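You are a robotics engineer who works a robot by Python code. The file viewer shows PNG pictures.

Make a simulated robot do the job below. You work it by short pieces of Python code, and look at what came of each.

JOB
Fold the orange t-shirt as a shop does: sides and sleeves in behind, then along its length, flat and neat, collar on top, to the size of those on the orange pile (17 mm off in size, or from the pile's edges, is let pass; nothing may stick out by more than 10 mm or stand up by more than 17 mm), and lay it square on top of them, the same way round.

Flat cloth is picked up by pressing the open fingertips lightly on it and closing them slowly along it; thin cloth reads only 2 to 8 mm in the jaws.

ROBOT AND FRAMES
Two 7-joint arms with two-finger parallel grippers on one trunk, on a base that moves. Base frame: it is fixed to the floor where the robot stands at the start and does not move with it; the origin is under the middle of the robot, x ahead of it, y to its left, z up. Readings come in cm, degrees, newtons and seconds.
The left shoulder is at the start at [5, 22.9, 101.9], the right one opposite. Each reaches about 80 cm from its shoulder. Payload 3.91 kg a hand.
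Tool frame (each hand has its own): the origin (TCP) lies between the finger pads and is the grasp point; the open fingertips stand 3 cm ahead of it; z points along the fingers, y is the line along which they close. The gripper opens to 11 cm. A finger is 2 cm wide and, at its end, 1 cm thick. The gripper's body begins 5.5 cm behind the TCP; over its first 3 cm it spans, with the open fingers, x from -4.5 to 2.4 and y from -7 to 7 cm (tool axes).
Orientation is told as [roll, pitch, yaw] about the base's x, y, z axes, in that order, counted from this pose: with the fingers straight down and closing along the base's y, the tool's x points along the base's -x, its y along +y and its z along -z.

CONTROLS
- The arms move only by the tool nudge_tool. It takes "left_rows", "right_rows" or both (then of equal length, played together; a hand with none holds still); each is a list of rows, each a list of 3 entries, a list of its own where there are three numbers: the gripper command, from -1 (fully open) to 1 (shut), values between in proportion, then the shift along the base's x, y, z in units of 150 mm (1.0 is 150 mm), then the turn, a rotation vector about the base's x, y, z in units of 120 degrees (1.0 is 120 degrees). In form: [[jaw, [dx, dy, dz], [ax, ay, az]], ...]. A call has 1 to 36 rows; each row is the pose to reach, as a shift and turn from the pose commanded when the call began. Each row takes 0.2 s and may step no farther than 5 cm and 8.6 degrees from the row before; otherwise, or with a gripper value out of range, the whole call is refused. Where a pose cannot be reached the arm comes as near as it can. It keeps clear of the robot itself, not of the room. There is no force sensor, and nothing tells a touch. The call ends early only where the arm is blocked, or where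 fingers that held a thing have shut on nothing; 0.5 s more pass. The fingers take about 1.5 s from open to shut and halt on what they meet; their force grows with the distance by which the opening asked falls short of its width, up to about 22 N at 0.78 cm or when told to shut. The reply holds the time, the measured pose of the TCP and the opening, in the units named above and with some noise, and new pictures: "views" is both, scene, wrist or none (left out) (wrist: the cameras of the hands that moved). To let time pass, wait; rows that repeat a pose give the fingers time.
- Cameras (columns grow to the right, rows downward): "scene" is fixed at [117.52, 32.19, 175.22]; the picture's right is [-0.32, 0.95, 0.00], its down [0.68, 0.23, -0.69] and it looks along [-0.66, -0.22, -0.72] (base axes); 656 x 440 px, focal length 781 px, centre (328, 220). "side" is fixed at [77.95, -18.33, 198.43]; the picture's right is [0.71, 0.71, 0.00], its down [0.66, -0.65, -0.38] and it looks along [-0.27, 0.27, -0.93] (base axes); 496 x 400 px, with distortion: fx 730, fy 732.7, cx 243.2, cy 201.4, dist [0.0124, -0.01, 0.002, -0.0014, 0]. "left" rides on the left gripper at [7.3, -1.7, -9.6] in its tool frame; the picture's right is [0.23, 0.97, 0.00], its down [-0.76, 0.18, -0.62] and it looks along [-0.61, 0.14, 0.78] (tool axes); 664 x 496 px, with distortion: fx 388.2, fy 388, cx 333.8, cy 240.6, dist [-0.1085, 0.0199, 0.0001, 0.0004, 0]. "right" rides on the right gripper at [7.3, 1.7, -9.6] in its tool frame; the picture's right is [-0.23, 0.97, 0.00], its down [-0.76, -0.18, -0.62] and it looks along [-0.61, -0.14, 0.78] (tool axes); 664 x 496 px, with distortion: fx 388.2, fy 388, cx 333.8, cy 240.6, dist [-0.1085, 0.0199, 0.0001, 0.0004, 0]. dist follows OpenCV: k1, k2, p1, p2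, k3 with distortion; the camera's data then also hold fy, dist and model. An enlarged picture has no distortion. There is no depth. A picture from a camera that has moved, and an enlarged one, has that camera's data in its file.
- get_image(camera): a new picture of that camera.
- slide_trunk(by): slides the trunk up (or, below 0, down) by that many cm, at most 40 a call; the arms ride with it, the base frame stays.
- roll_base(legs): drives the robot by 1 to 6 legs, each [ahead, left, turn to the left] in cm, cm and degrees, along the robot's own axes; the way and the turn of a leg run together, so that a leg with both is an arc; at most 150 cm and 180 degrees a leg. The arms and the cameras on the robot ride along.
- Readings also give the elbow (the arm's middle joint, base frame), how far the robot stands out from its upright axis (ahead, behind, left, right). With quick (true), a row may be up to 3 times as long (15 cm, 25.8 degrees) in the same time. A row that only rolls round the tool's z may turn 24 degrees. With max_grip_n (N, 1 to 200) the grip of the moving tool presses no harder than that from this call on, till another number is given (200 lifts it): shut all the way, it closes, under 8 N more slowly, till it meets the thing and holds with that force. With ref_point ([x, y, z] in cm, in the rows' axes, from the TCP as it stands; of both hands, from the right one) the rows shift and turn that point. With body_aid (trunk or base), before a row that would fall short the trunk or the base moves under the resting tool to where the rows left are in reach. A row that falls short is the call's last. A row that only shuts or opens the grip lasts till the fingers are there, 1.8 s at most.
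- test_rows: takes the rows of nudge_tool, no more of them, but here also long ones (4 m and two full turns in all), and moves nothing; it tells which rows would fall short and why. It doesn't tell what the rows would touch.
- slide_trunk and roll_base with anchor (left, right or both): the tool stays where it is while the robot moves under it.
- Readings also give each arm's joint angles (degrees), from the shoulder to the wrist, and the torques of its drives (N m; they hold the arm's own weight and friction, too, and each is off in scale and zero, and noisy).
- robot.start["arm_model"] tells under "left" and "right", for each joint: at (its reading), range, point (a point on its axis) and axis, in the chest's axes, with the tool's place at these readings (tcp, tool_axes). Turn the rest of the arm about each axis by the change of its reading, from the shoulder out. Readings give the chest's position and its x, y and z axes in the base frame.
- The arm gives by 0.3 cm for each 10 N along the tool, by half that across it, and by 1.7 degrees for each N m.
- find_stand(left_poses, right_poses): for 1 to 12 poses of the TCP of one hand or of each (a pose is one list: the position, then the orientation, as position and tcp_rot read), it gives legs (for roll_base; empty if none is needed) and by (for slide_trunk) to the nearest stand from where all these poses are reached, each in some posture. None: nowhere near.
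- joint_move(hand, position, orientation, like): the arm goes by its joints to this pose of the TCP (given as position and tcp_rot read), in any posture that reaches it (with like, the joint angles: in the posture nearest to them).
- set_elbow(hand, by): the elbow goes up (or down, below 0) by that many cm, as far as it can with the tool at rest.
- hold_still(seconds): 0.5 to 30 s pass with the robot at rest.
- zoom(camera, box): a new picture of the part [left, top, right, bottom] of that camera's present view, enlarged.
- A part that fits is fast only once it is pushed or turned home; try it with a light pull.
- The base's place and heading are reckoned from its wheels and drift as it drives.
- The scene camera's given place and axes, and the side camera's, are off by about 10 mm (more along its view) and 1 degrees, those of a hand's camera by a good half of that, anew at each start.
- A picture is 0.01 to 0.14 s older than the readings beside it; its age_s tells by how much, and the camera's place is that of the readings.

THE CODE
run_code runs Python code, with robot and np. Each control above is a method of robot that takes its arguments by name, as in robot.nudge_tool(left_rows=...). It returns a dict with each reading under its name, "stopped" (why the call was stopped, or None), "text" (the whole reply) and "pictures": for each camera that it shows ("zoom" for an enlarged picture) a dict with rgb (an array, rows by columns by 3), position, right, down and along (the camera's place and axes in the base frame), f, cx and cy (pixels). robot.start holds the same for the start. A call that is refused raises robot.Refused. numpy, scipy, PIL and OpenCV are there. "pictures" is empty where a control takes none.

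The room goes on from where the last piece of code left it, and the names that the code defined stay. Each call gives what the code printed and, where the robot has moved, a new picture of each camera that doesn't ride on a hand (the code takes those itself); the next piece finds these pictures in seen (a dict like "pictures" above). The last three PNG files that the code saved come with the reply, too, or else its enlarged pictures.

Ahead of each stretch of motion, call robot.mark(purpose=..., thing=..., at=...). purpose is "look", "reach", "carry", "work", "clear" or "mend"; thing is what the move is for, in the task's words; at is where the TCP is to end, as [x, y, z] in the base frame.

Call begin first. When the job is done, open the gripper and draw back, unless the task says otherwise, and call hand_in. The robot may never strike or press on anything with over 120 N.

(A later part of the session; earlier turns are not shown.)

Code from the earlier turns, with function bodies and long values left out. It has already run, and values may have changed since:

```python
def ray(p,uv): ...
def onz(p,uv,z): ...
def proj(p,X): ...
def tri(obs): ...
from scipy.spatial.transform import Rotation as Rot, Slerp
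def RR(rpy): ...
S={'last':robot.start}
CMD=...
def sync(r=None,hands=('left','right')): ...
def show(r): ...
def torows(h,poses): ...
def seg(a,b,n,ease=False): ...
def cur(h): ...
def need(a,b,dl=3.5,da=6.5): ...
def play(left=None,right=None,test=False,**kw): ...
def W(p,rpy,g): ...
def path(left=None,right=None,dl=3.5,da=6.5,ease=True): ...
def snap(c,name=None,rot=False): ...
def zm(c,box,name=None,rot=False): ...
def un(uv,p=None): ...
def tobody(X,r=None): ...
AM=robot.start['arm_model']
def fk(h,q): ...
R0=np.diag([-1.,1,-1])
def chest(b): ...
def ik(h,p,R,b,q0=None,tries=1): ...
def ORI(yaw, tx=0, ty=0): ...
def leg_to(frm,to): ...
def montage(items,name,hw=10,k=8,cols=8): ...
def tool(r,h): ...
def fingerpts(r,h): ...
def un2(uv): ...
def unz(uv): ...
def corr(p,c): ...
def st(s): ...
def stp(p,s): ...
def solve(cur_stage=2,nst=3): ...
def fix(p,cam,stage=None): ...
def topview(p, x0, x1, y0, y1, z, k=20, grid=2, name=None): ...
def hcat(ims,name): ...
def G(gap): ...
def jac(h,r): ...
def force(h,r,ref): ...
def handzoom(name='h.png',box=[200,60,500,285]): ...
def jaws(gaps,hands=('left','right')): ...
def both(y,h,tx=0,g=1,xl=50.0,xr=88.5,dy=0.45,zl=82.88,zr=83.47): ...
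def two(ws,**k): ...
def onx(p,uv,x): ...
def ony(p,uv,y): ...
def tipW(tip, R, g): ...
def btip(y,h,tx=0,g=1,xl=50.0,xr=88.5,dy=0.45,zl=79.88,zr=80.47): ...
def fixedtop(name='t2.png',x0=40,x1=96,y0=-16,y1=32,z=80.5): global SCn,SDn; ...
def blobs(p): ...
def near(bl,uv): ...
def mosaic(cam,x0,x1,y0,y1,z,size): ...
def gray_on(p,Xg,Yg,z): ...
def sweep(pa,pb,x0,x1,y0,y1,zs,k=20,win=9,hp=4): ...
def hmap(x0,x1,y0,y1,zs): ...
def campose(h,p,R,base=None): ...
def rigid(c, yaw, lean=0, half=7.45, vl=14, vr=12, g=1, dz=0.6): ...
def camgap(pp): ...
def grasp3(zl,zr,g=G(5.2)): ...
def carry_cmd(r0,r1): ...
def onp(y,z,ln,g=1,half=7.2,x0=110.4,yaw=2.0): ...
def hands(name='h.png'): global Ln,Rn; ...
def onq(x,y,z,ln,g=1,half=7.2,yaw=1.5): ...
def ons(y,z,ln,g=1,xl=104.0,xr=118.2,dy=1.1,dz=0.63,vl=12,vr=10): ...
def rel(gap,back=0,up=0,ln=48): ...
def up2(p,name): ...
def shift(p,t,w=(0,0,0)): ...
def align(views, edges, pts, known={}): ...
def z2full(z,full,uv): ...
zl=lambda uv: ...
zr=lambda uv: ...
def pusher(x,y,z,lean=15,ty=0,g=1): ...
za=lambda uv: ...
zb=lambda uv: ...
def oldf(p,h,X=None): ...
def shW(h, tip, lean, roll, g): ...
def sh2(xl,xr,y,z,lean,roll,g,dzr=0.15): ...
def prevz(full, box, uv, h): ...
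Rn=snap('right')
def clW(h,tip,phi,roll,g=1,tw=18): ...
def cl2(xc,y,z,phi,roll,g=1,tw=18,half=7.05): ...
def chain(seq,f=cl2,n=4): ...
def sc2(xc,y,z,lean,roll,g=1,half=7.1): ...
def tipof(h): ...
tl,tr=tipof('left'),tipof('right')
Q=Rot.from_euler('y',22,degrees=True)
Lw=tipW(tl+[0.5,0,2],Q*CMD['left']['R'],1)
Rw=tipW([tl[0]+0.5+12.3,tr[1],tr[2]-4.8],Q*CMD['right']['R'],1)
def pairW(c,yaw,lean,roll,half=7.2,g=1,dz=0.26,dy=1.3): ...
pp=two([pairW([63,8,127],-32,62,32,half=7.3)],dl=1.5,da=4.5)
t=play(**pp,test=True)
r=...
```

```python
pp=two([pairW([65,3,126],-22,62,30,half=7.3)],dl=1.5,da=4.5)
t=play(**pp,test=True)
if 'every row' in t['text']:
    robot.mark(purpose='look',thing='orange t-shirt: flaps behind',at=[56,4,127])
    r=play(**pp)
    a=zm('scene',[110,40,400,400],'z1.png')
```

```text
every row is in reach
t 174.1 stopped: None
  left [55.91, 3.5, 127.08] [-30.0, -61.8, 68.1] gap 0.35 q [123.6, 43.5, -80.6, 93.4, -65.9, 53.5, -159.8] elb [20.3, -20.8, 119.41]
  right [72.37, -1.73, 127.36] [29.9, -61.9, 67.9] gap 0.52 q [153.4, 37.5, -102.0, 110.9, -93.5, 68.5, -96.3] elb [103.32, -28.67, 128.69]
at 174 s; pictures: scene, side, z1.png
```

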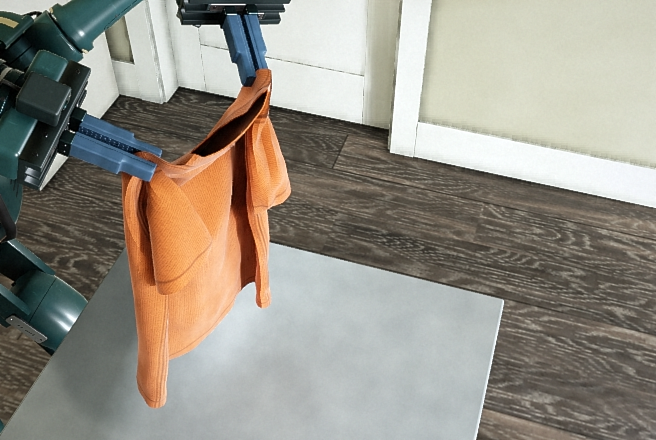

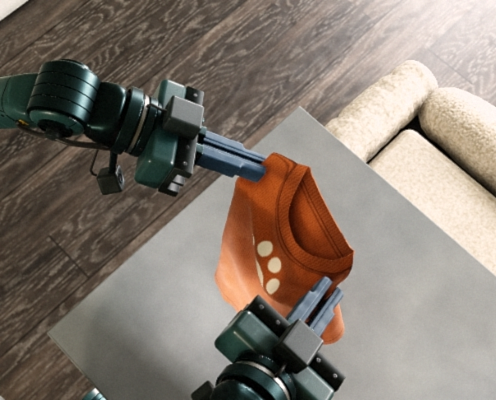

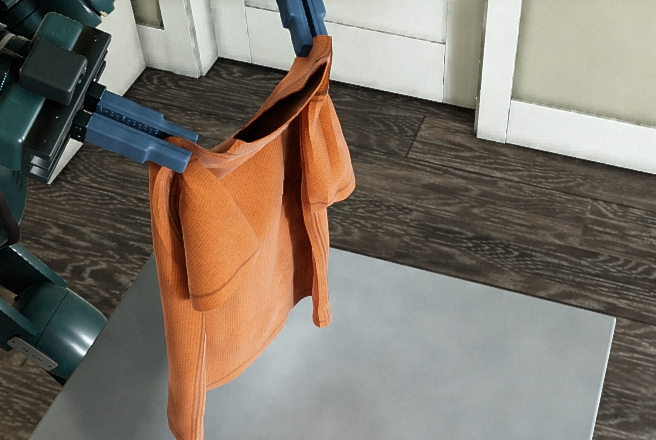

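```python
def pw(xc,y,z,lean,roll,g=1,half=7.4): return pairW([xc,y,z],0,lean,roll,half=half,g=g)
bn=(63.06,-45.56,89.6,105.94);b3=(66,-78,90,105.9)
chain([(bn,(67,10,126,62,20)),(bn,(67,23,124,60,12)),(bn,(67,22.5,120,60,12)),(bn,(67,17,117,60,12)),(bn,(67,9,110,55,12)),(bn,(67,3,104.5,50,12)),(b3,(67,3,104.5,50,12)),(b3,(67,-10,93,58,14)),(b3,(67,-20,86,60,16)),(b3,(67,-24,84.5,60,18)),(b3,(67,-31,86,52,18))],f=pw)
pp=two([pw(67,13,126,62,18),pw(67,23,124,60,12),pw(67,22.5,120,60,12),pw(67,17,117,60,12),pw(67,9,110,55,12),pw(67,3,104.5,50,12)],dl=1.7,da=5)
print(len(pp['left']));t=play(**pp,test=True)
```

```text
(63.06, -45.56) (67, 10, 126, 62, 20) [ 135.   31.  -93.   93.  -96.   62. -119.] 0.0 125.0 | [ 142.   39. -103.   93.  -86.   54. -130.] 0.0 125.0
(63.06, -45.56) (67, 23, 124, 60, 12) [ 125.   14.  -93.   61.  -99.   61. -133.] 0.0 123.0 | [ 129.   21. -104.   61.  -86.   54. -142.] 0.0 124.0
(63.06, -45.56) (67, 22.5, 120, 60, 12) [ 122.   18.  -94.   70. -104.   60. -126.] 0.0 122.0 | [ 127.   26. -104.   70.  -93.   52. -135.] 0.0 123.0
(63.06, -45.56) (67, 17, 117, 60, 12) [ 124.   25.  -96.   89. -110.   63. -113.] 0.0 122.0 | [ 132.   33. -109.   90. -100.   51. -120.] 0.0 124.0
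(63.06, -45.56) (67, 9, 110, 55, 12) [ 124.   31.  -98.  110. -112.   68.  -98.] 0.0 121.0 | [ 134.   41. -110.  112. -106.   56. -106.] 0.0 122.0
(63.06, -45.56) (67, 3, 104.5, 50, 12) [ 123.   33.  -98.  123. -112.   72.  -87.] 0.0 121.0 | [ 132.   46. -110.  126. -109.   61.  -97.] 0.0 121.0
(66, -78) (67, 3, 104.5, 50, 12) [ 101.   -7.  -86.    9.  -92.   50. -169.] 0.15 112.0 | [ 101.   -3.  -88.   12.  -90.   49. -169.] 0.96 112.0
(66, -78) (67, -10, 93, 58, 14) [  96.   30. -101.   91. -140.   47. -101.] 0.0 108.0 | [  97.   31. -102.   89. -137.   43. -104.] 0.0 109.0
(66, -78) (67, -20, 86, 60, 16) [  86.   38. -102.  113. -161.   56.  -86.] 0.46 104.0 | [  73.   42.  -87.  112. -161.   56.  -99.] 0.15 99.0
(66, -78) (67, -24, 84.5, 60, 18) [  72.   42.  -89.  120. -161.   60.  -96.] 1.5 99.0 | [  53.   43.  -66.  119. -161.   60. -114.] 1.01 92.0
(66, -78) (67, -31, 86, 52, 18) [  83.   44.  -99.  134. -158.   69.  -84.] 0.0 103.0 | [  66.   48.  -80.  133. -156.   69.  -99.] 0.0 97.0
33
every row is in reach
at 176 s; pictures: scene, side
```

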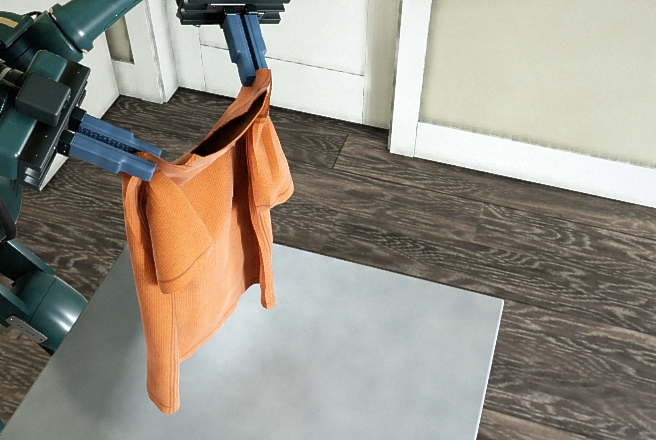

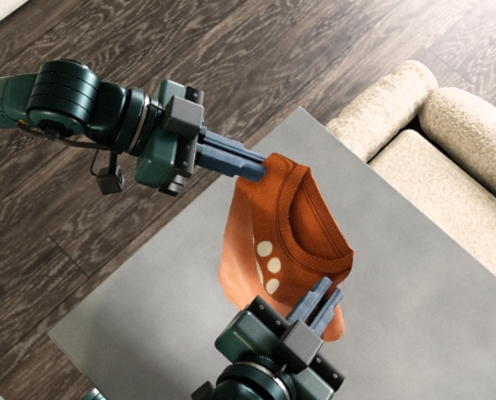

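```python
import inspect
show(S['last'])
a=robot.get_image(camera='scene'); b=robot.get_image(camera='side')
from PIL import Image
Image.fromarray(a['pictures']['scene']['rgb']).save('sc.png'); Image.fromarray(b['pictures']['side']['rgb']).save('sd.png')
```

```text
t 174.1 stopped: None
  left [55.91, 3.5, 127.08] [-30.0, -61.8, 68.1] gap 0.35 q [123.6, 43.5, -80.6, 93.4, -65.9, 53.5, -159.8] elb [20.3, -20.8, 119.41]
  right [72.37, -1.73, 127.36] [29.9, -61.9, 67.9] gap 0.52 q [153.4, 37.5, -102.0, 110.9, -93.5, 68.5, -96.3] elb [103.32, -28.67, 128.69]
at 176 s; pictures: sc.png, sd.png
```

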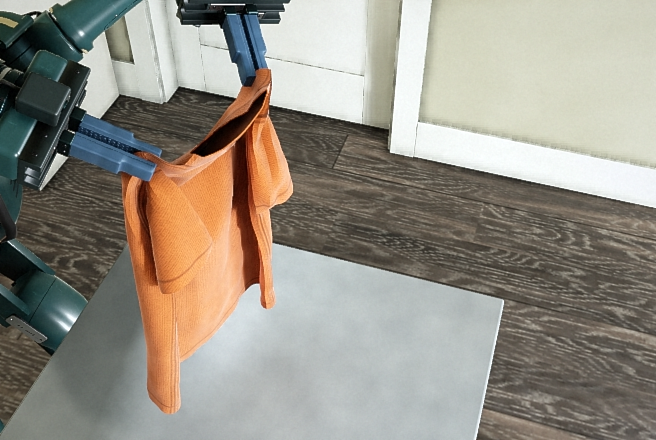

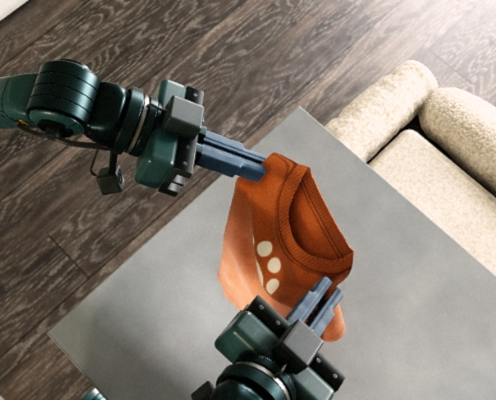

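```python
robot.mark(purpose='mend',thing='orange t-shirt: lay it out face down on the table',at=[67,0,106])
r=play(**pp)
hands()
```

```text
t 183.2 stopped: None
  left [58.95, 0.08, 106.24] [-11.7, -49.8, 89.7] gap 0.34 q [133.2, 30.4, -108.6, 122.8, -108.5, 63.2, -84.0] elb [26.19, -19.91, 124.31]
  right [75.04, 1.35, 106.45] [12.3, -49.7, 89.7] gap 0.52 q [136.1, 45.2, -114.2, 126.0, -107.3, 58.2, -95.9] elb [106.7, -23.99, 121.99]
at 183 s; pictures: scene, side, h.png
```

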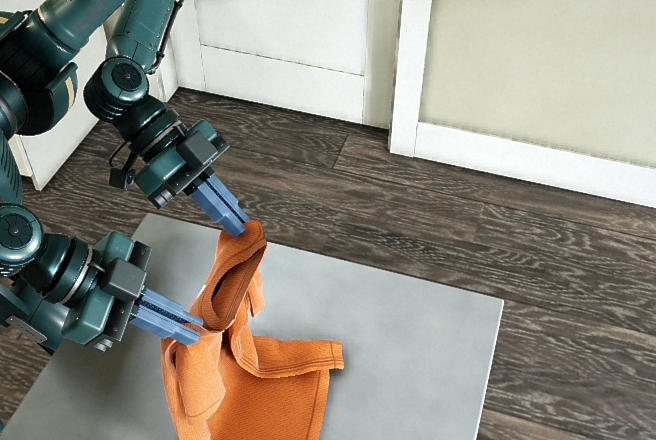

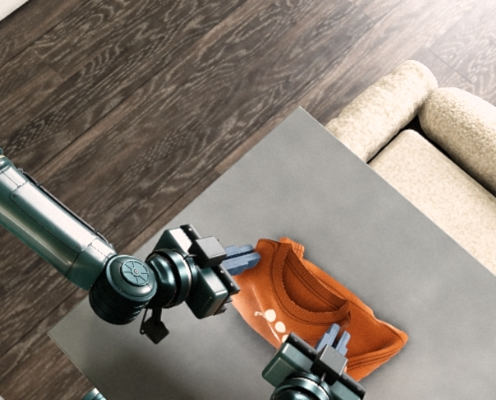

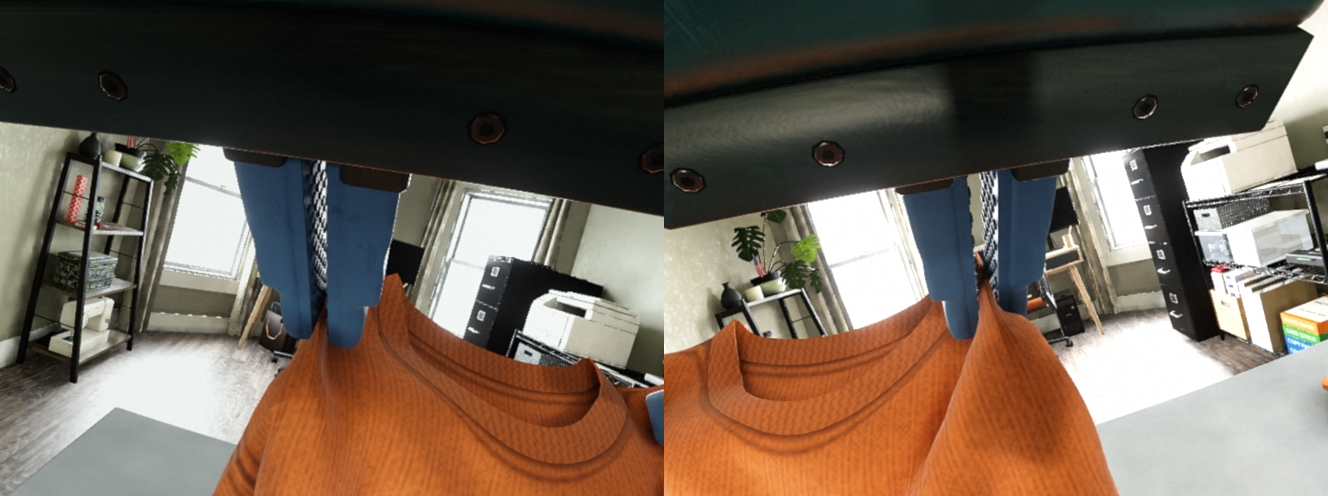

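```python
z=zm('scene',[140,200,400,440],'z.png')
fixedtop('t2.png',44,90,-20,30,80.5)
```

```text
at 184 s; pictures: z.png, t2.png
```

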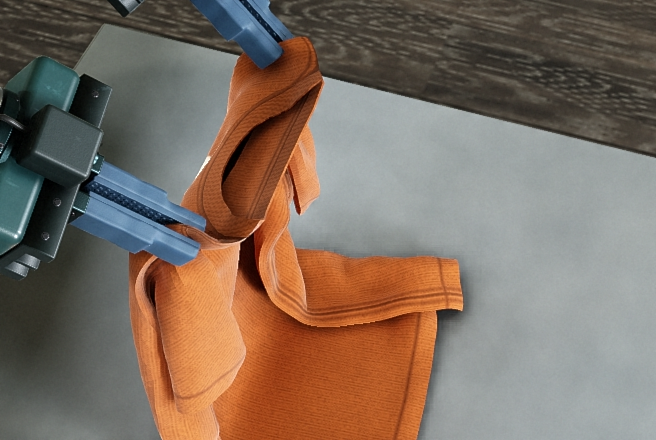

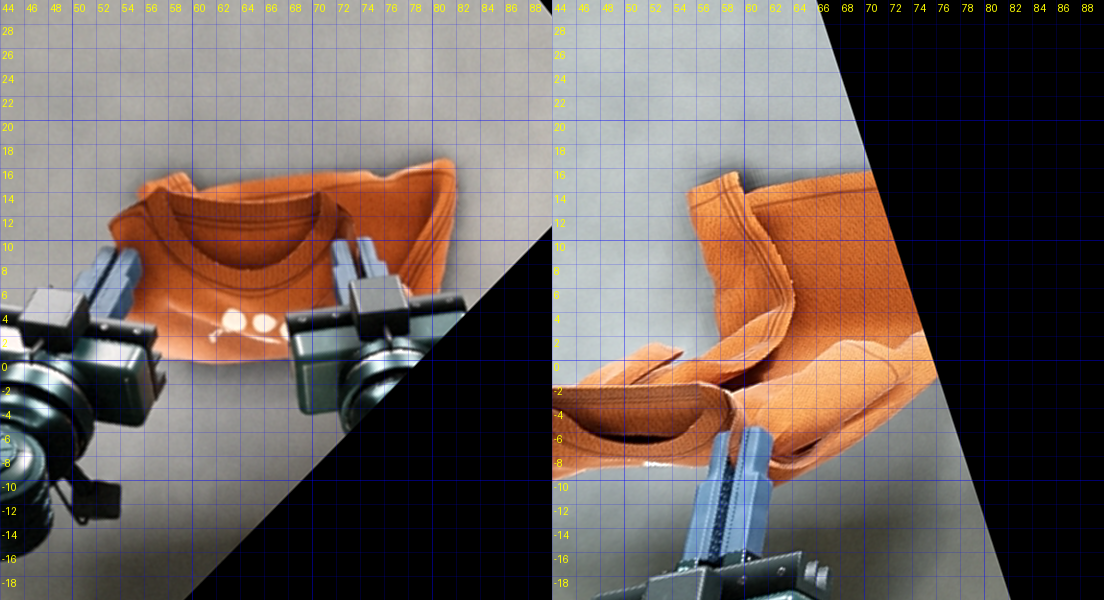

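```python
r=S['last'];print({k:v for k,v in r.items() if k not in('text','pictures') and not k.startswith(('left','right'))})
f=lambda xc,y,z,l,ro: pw(xc,y,z,l,ro)
for by in(-70,-73,-76):
    b=(66,by,90,105.9) 
    try:
        chain([(b,(67,3,104.5,50,12)),(b,(67,-10,93,52,12)),(b,(67,-20,86,52,12)),(b,(67,-25.5,83,52,12)),(b,(67,-31,85,48,12))],f=f)
    except Exception as e: print(e);break
print(AM['left']['range'],AM['right']['range'])
```

```text
{'stopped': None, 't': 183.2, 'trunk travel left (down, up)': [-27.9, 22.4], 'robot x, y, heading': [63.11, -45.73, 89.6], 'stands out': [50.0, 30.0, 44.0, 50.0], 'chest position': [63.07, -45.55, 105.85], 'chest axes': [[0.0018, 1.0, 0.0], [-1.0, 0.0018, 0.0], [0.0, 0.0, 1.0]]}
(66, -70) (67, 3, 104.5, 50, 12) [ 112.   18. -106.   65.  -98.   48. -130.] 0.0 117.0 | [ 112.   18. -107.   61.  -93.   47. -135.] 0.0 117.0
(66, -70) (67, -10, 93, 52, 12) [ 107.   33. -110.  108. -134.   55.  -90.] 0.0 113.0 | [ 107.   35. -111.  106. -132.   52.  -93.] 0.0 113.0
(66, -70) (67, -20, 86, 52, 12) [  99.   35. -114.  127. -152.   68.  -73.] 0.0 109.0 | [  99.   39. -114.  126. -152.   64.  -76.] 0.0 109.0
(66, -70) (67, -25.5, 83, 52, 12) [  95.   33. -119.  136. -161.   77.  -64.] 0.0 107.0 | [ 104.   34. -127.  135. -161.   70.  -59.] 0.01 111.0
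(66, -70) (67, -31, 85, 48, 12) [ 132.    3. -141.  141. -147.   60.  -24.] 1.87 125.0 | [ 120.   24. -134.  141. -148.   67.  -47.] 1.9 119.0
(66, -73) (67, 3, 104.5, 50, 12) [ 108.   13. -102.   52.  -95.   48. -139.] 0.0 115.0 | [ 108.   13. -103.   48.  -90.   48. -145.] 0.0 115.0
(66, -73) (67, -10, 93, 52, 12) [ 103.   31. -106.  100. -132.   53.  -96.] 0.0 111.0 | [ 104.   33. -108.   98. -130.   50.  -99.] 0.0 112.0
(66, -73) (67, -20, 86, 52, 12) [  96.   36. -110.  121. -151.   65.  -79.] 0.0 108.0 | [  97.   39. -111.  120. -150.   61.  -81.] 0.0 108.0
(66, -73) (67, -25.5, 83, 52, 12) [  90.   36. -112.  130. -160.   73.  -73.] 0.0 105.0 | [  90.   41. -111.  130. -160.   69.  -76.] 0.0 105.0
(66, -73) (67, -31, 85, 48, 12) [  92.   36. -109.  140. -153.   81.  -70.] 0.0 106.0 | [  93.   42. -109.  140. -152.   77.  -74.] 0.0 106.0
(66, -76) (67, 3, 104.5, 50, 12) [ 104.    5.  -97.   35.  -92.   49. -152.] 0.0 113.0 | [ 104.    3.  -96.   26.  -87.   49. -160.] 0.0 113.0
(66, -76) (67, -10, 93, 52, 12) [ 101.   29. -105.   93. -130.   50. -101.] 0.0 111.0 | [ 101.   31. -105.   91. -128.   48. -106.] 0.0 111.0
(66, -76) (67, -20, 86, 52, 12) [  94.   35. -108.  115. -149.   61.  -83.] 0.0 107.0 | [  94.   38. -108.  114. -148.   58.  -86.] 0.0 107.0
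(66, -76) (67, -25.5, 83, 52, 12) [  89.   36. -109.  125. -158.   69.  -76.] 0.0 105.0 | [  90.   40. -109.  124. -158.   65.  -79.] 0.0 105.0
(66, -76) (67, -31, 85, 48, 12) [  93.   37. -109.  135. -151.   76.  -73.] 0.0 107.0 | [  92.   42. -107.  134. -151.   72.  -78.] 0.0 106.0
[[-66.0, 170.0], [-23.0, 147.0], [-147.0, 147.0], [2.0, 144.0], [-164.0, 164.0], [-115.0, 115.0], [-172.0, 172.0]] [[-66.0, 170.0], [-23.0, 147.0], [-147.0, 147.0], [2.0, 144.0], [-164.0, 164.0], [-115.0, 115.0], [-172.0, 172.0]]
at 184 s; pictures: none, as the robot has not moved
```

```python
robot.mark(purpose='mend',thing='orange t-shirt: lay it out face down on the table',at=[67,-27.5,85])
r0=S['last']
leg=leg_to(r0['robot x, y, heading'],(66,-72.5,89.6));print(leg)
r=robot.roll_base(legs=[leg],anchor='both');show(r);print(r['robot x, y, heading'],r['chest position'],r['stands out'])
if r['stopped']:print(r['text'])
```

```text
[-26.74917179172231, -3.076817910915024, 0.0]
t 190.0 stopped: None
  left [59.16, -0.09, 106.22] [-11.8, -50.0, 89.8] gap 0.34 q [110.6, 14.1, -106.4, 55.6, -92.9, 46.9, -136.7] elb [37.7, -38.71, 116.09]
  right [75.17, 1.12, 106.53] [11.7, -49.9, 90.1] gap 0.52 q [110.2, 13.5, -106.9, 50.7, -88.5, 46.2, -142.8] elb [94.62, -38.7, 115.91]
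[66.24, -72.83, 89.7] [66.16, -72.53, 105.88] [77.0, 30.0, 36.0, 35.0]
at 190 s; pictures: scene, side
```

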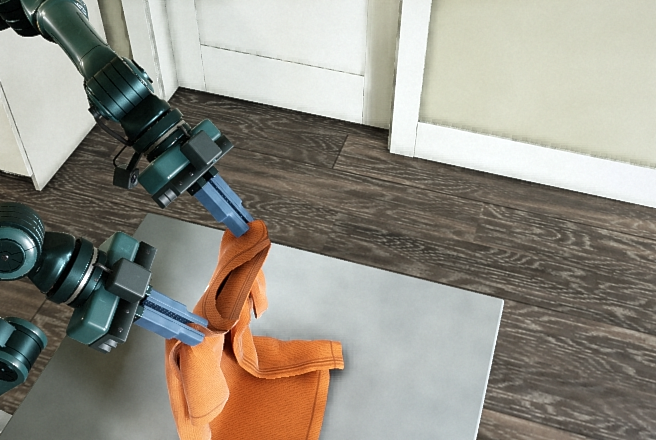

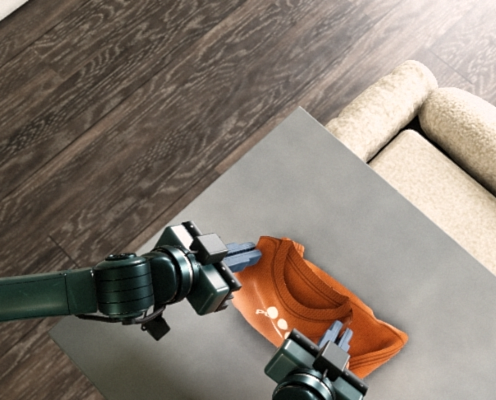

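```python
sync()
pp=two([pw(67,-9,95,52,12),pw(67,-17,89,52,12),pw(67,-21.5,86,52,12)],dl=1.7,da=5)
print(len(pp['left']))
r=play(**pp)
hands()
fixedtop('t2.png',40,94,-34,24,80.5)
```

```text
19
t 195.1 stopped: None
  left [58.97, -24.48, 87.65] [-12.0, -52.0, 90.0] gap 0.34 q [103.5, 33.9, -118.5, 125.7, -151.7, 64.3, -69.8] elb [27.5, -41.2, 111.09]
  right [75.0, -23.23, 87.96] [12.1, -52.2, 90.1] gap 0.52 q [104.2, 36.6, -119.1, 124.3, -151.5, 60.5, -72.6] elb [106.28, -42.32, 111.3]
at 195 s; pictures: scene, side, h.png, t2.png
```

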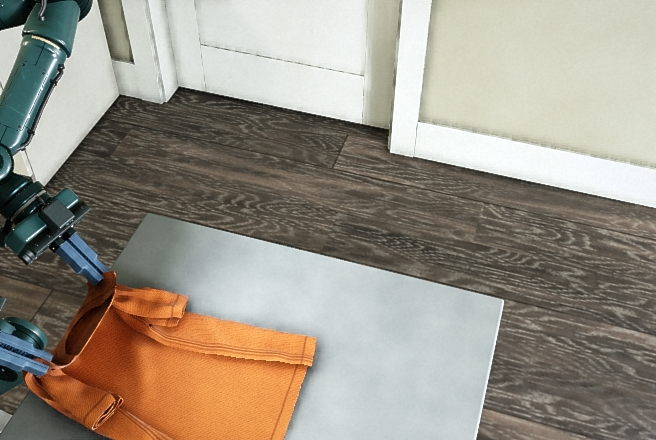

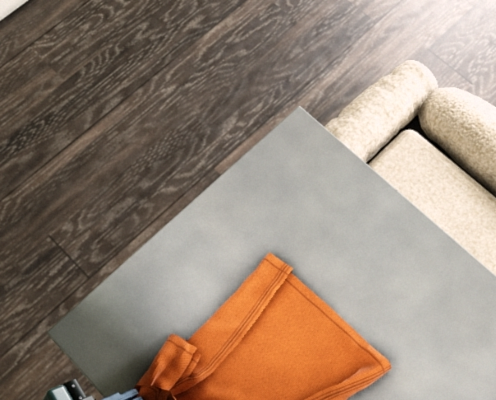

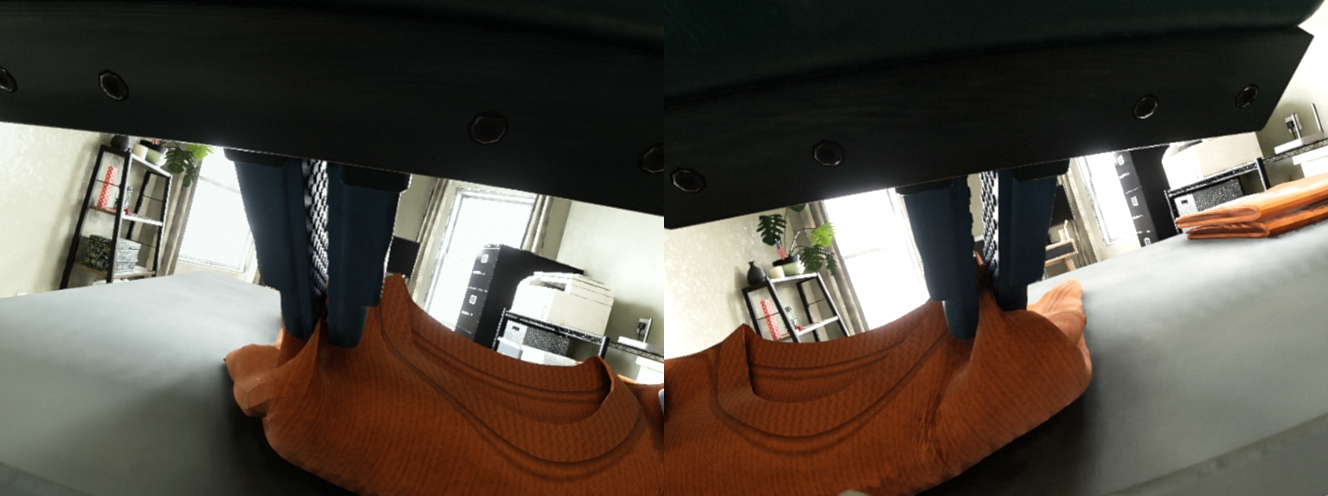

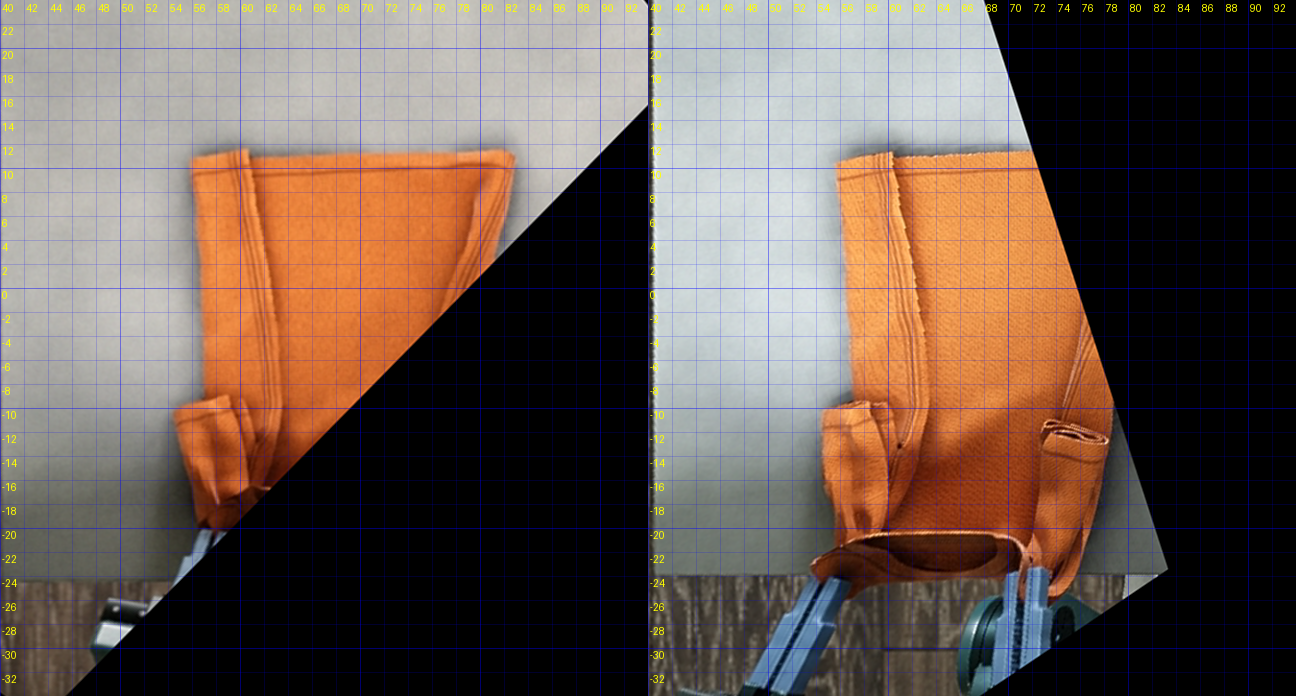

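```python
g3=G(3.0)
pp=two([pw(67,-25.0,82.8,54,12)],dl=1.2,da=4)
for h in pp: pp[h].append((pp[h][-1][0],pp[h][-1][1],g3))
r=play(**pp)
robot.mark(purpose='clear',thing='orange t-shirt',at=[53,-28,101])
pp=two([pw(67,-29.5,84,48,12,g3,half=9),pw(67,-31,90,38,9,g3,half=12),pw(67,-28,99,18,4,g3,half=15)],dl=3,da=6)
t=play(**pp,test=True)
hands()
```

```text
t 196.9 stopped: None
  left [59.0, -28.05, 84.38] [-12.0, -53.9, 89.8] gap 2.94 q [97.1, 32.9, -121.4, 130.6, -163.0, 71.8, -63.7] elb [28.0, -40.61, 108.29]
  right [75.02, -26.73, 84.67] [12.5, -54.1, 89.8] gap 2.92 q [98.3, 36.2, -122.2, 129.5, -163.3, 67.4, -65.4] elb [106.1, -41.82, 108.7]
every row is in reach
at 197 s; pictures: scene, side, h.png
```

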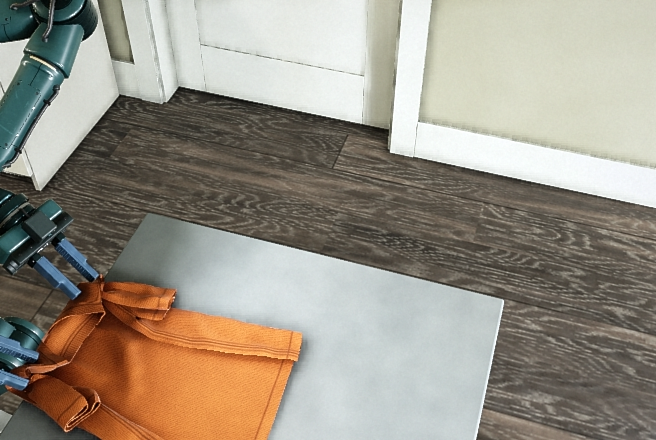

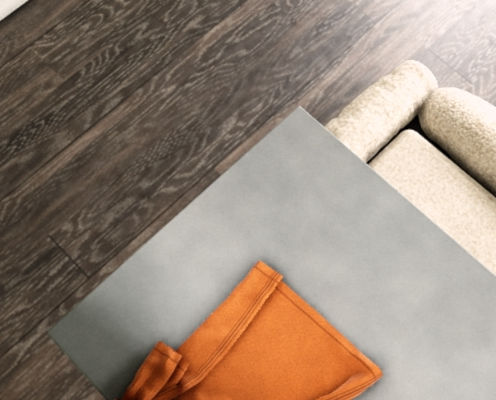

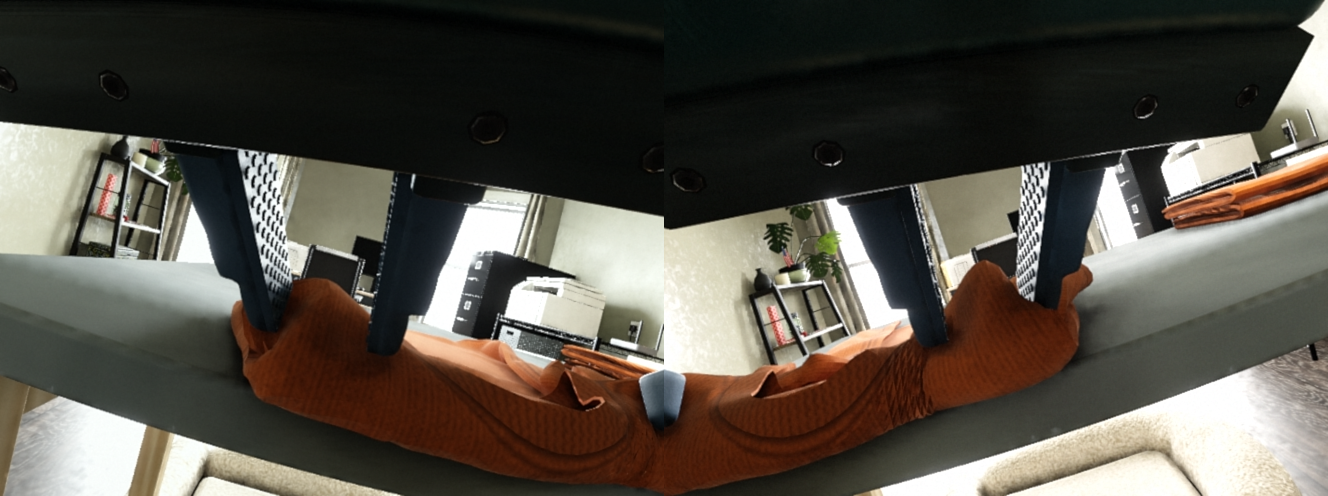

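```python
r=play(**pp)
hands()
z=zm('scene',[0,240,300,440],'z.png')
fixedtop('t2.png',40,94,-34,24,80.5)
```

```text
t 200.0 stopped: None
  left [51.8, -29.55, 101.67] [-4.3, -18.0, 90.0] gap 2.94 q [126.1, 44.2, -105.2, 116.4, -78.0, 78.3, -110.3] elb [23.09, -48.1, 119.4]
  right [82.27, -28.21, 101.95] [4.1, -18.3, 90.1] gap 2.92 q [128.3, 45.1, -108.8, 113.8, -77.1, 76.6, -115.2] elb [109.81, -49.11, 119.9]
at 200 s; pictures: scene, side, h.png, z.png, t2.png
```

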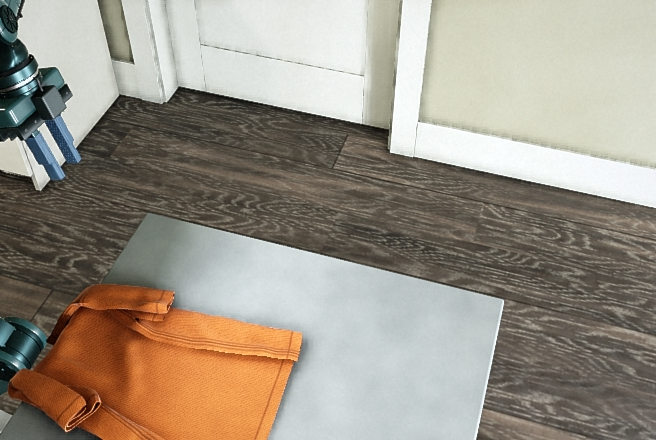

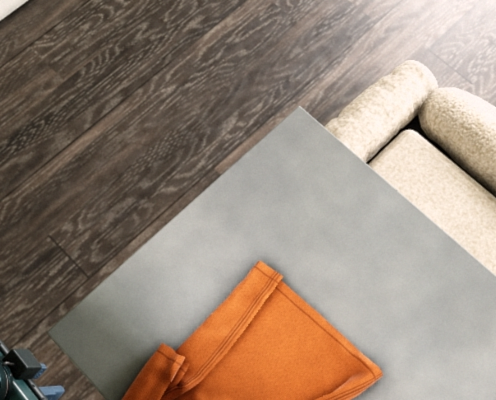

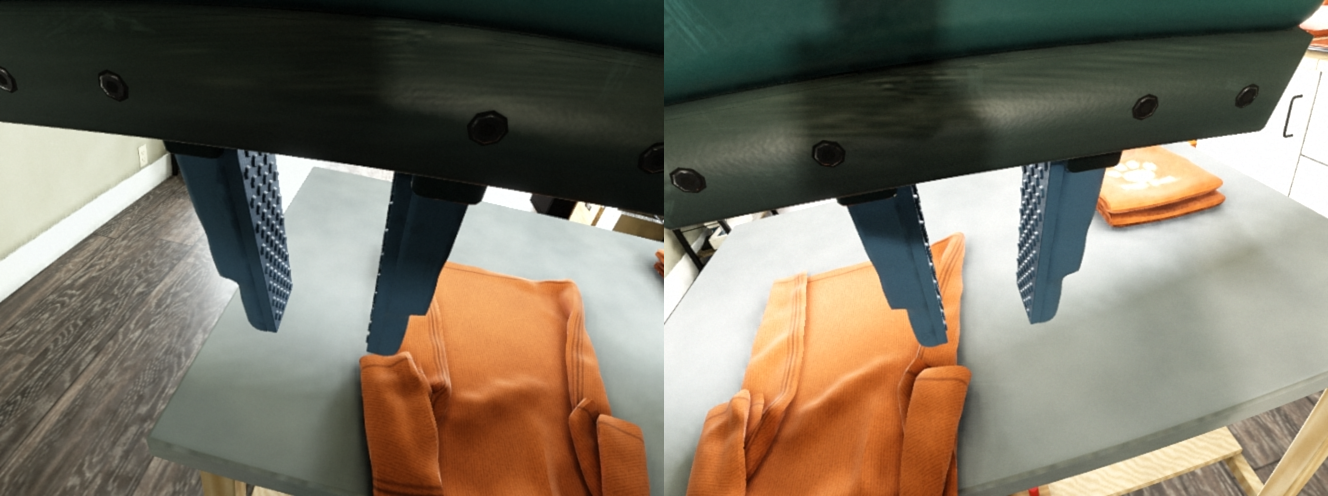

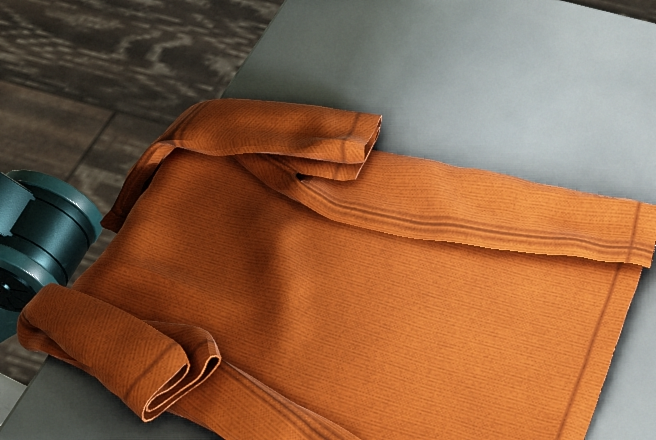

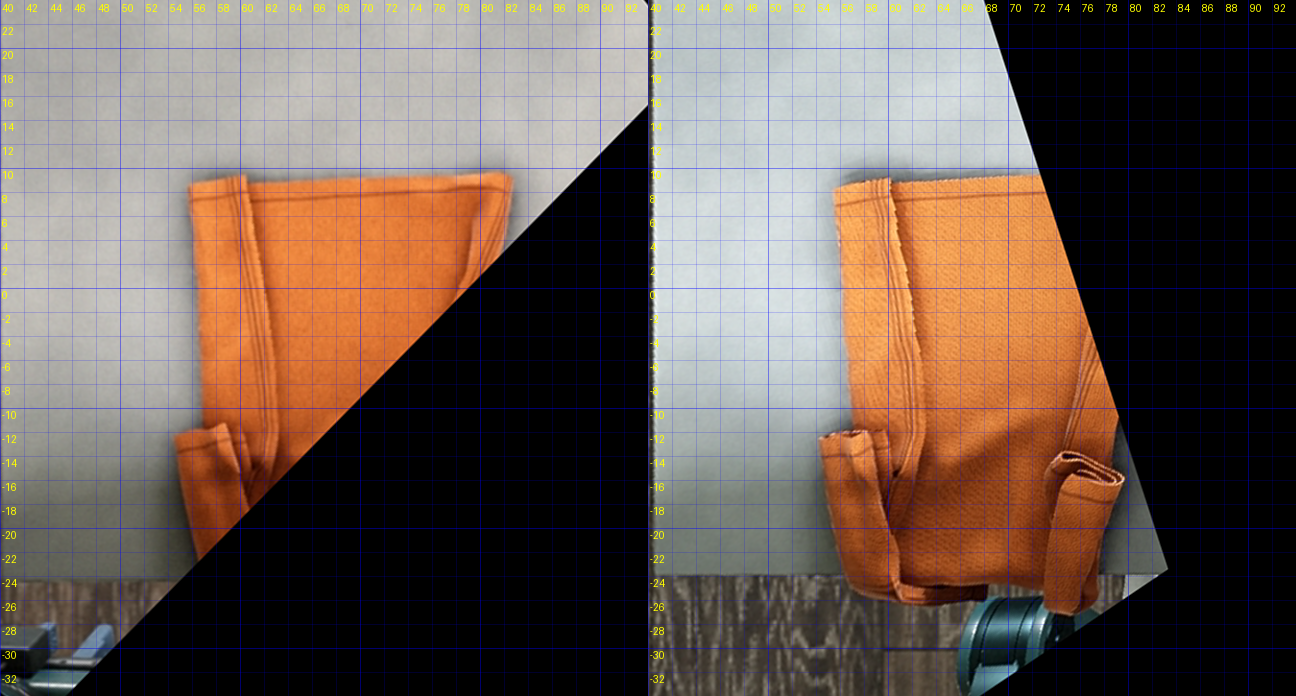

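```python
def one(h,seq,b,q0=None,n=3):
    q=np.array(S['last'][h+'_joint angles'] if q0 is None else q0,float);prev=None
    for tip,R in seq:
        tip=np.array(tip,float)
        if prev is None: st=[(tip,R)]
        else:
            dr=(R*prev[1].inv()).as_rotvec()
            st=[(prev[0]*(1-s)+tip*s,Rot.from_rotvec(dr*s)*prev[1]) for s in np.linspace(0,1,n+1)[1:]]
        for t_,R_ in st:
            w=tipW(t_,R_,1);q,e,el=ik(h,w[0],w[1],b,q0=q)
        print(' ',h,tip,q,e,el);prev=(tip,R)
    return q
def LY(yaw,lean,roll=0):
    # camera-toward-robot pose, leaned forward, then yawed as a whole
    return Rot.from_euler('z',yaw,degrees=True)*Rot.from_euler('x',lean,degrees=True)*Rot.from_euler('y',roll,degrees=True)*Rot.from_euler('z',90,degrees=True)
for by in(-50,-55):
    b=(66.2,by,89.7,105.9);print(by)
    one('left',[((52,-10,99),LY(0,18)),((66,6,80),LY(0,15)),((66,13.5,80),LY(0,15)),((66,13.5,80),LY(0,25)),((58,-6,82),LY(0,15)),((58,-17,96),LY(0,40)),((68,-17,93),ORI(65,30,0)),((73,-17,82),LY(-50,0)),((73,-17,82),LY(-50,20))],b)
    one('right',[((82,-10,99),LY(0,18)),((78,-8,82),LY(0,15)),((86,-17,92),LY(0,35)),((76,-17,96),LY(0,40)),((61,-17,82),LY(50,0)),((61,-17,82),LY(50,20))],b)
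```

```text
-50
  left [ 52. -10.  99.] [ 132.   43. -107.  123.  -76.   81. -104.] 0.0 [ 24. -27. 121.]
  left [66.  6. 80.] [  98.    8. -111.   75.  -91.   67. -111.] 0.0 [ 41. -14. 110.]
  left [66.  13.5 80. ] [  92.   -1. -106.   47.  -89.   70. -130.] 0.0 [ 46. -14. 106.]
  left [66.  13.5 80. ] [  95.    4. -112.   62.  -98.   61. -116.] 0.0 [ 43. -14. 108.]
  left [58. -6. 82.] [ 107.   28. -114.  114.  -98.   68.  -92.] 0.0 [ 30. -18. 113.]
  left [ 58. -17.  96.] [ 141.   21. -108.  141.  -90.   74.  -62.] 2.1 [ 34. -26. 129.]
  left [ 68. -17.  93.] [ 129.    6. -103.  128.  -90.   76.  -84.] 0.0 [ 42. -20. 125.]
  left [ 73. -17.  82.] [ 108.    1. -109.  104.  -76.   68. -132.] 0.0 [ 45. -15. 115.]
  left [ 73. -17.  82.] [ 114.    6. -116.  121. -101.   50. -110.] 0.0 [ 42. -16. 118.]
  right [ 82. -10.  99.] [ 135.   45. -111.  124.  -75.   78. -107.] 0.0 [110. -28. 122.]
  right [78. -8. 82.] [ 109.   35. -117.  121. -100.   67.  -93.] 0.0 [105. -20. 114.]
  right [ 86. -17.  92.] [ 158.   38. -144.  141.  -84.   53.  -96.] 5.73 [107. -34. 128.]
  right [ 76. -17.  96.] [ 167.   10. -129.  141.  -79.   45.  -69.] 2.74 [ 93. -37. 136.]
  right [ 61. -17.  82.] [ 119.   -2. -119.  106.  -65.   56. -137.] 0.0 [ 86. -18. 120.]
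  right [ 61. -17.  82.] [ 126.    2. -125.  123.  -97.   36. -108.] 0.0 [ 89. -19. 123.]
-55
  left [ 52. -10.  99.] [ 127.   40. -107.  113.  -78.   81. -110.] 0.0 [ 25. -30. 120.]
  left [66.  6. 80.] [  94.    3. -108.   58.  -90.   69. -123.] 0.0 [ 44. -19. 107.]
  left [66.  13.5 80. ] [  86.  -17. -100.    8.  -88.   70. -153.] 0.76 [ 55. -21. 103.]
  left [66.  13.5 80. ] [  89.   -4. -106.   38.  -96.   62. -132.] 0.0 [ 48. -19. 105.]
  left [58. -6. 82.] [ 105.   27. -113.  103.  -96.   68. -102.] 0.0 [ 31. -22. 112.]
  left [ 58. -17.  96.] [ 118.   31.  -96.  140. -107.   90.  -71.] 0.0 [ 29. -25. 118.]
  left [ 68. -17.  93.] [113.  12. -96. 121. -99.  87. -95.] 0.0 [ 39. -22. 118.]
  left [ 73. -17.  82.] [  98.    3. -102.   95.  -82.   78. -140.] 0.0 [ 44. -19. 110.]
  left [ 73. -17.  82.] [ 103.   12. -108.  113. -101.   59. -124.] 0.0 [ 39. -20. 112.]
  right [ 82. -10.  99.] [ 130.   42. -110.  113.  -77.   79. -113.] 0.0 [108. -31. 121.]
  right [78. -8. 82.] [ 107.   33. -116.  110.  -97.   66. -102.] 0.0 [104. -24. 113.]
  right [ 86. -17.  92.] [ 149.   45. -140.  141. -100.   57.  -90.] 2.25 [110. -37. 125.]
  right [ 76. -17.  96.] [ 166.    9. -138.  141.  -95.   37.  -62.] 0.04 [ 93. -41. 135.]
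  right [ 61. -17.  82.] [ 119.   -3. -124.   97.  -59.   56. -149.] 0.0 [ 86. -23. 120.]
  right [ 61. -17.  82.] [ 124.    3. -128.  115.  -89.   34. -123.] 0.0 [ 89. -24. 122.]
at 200 s; pictures: none, as the robot has not moved
```

```python
robot.mark(purpose='reach',thing='hem of the orange t-shirt',at=[66,5,84])
r0=S['last']
leg=leg_to(r0['robot x, y, heading'],(66.2,-53.3,90));print(leg)
r=robot.roll_base(legs=[leg]);show(r);print(r['robot x, y, heading'],r['chest position'],r['stands out'])
if r['stopped']:print(r['text'])
carry_cmd(r0,r);print({h:CMD[h]['p'].round(2) for h in CMD})
hands()
fixedtop('t2.png',40,94,-34,24,80.5)
hcat([topview(fix(Ln,'left'),40,94,-34,24,80.2,12),topview(fix(Rn,'right'),40,94,-34,24,80.2,12)],'t3.png')
```

```text
[19.53985063854162, 0.09115550899049736, 0.29999999999999716]
t 201.4 stopped: None
  left [51.41, -9.62, 101.54] [-4.3, -17.9, 90.4] gap 2.94 q [126.0, 44.3, -105.3, 116.4, -78.0, 78.3, -110.4] elb [22.81, -28.5, 119.41]
  right [81.89, -8.08, 101.84] [4.0, -17.8, 90.5] gap 2.92 q [128.2, 44.8, -108.8, 113.4, -76.7, 76.9, -115.4] elb [109.42, -28.79, 119.9]
[65.95, -52.55, 90.0] [66.09, -52.54, 105.99] [47.0, 30.0, 50.0, 50.0]
{'left': array([ 51.43,  -9.66, 101.66]), 'right': array([ 81.84,  -8.16, 101.91])}
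at 201 s; pictures: scene, side, h.png, t2.png, t3.png
```

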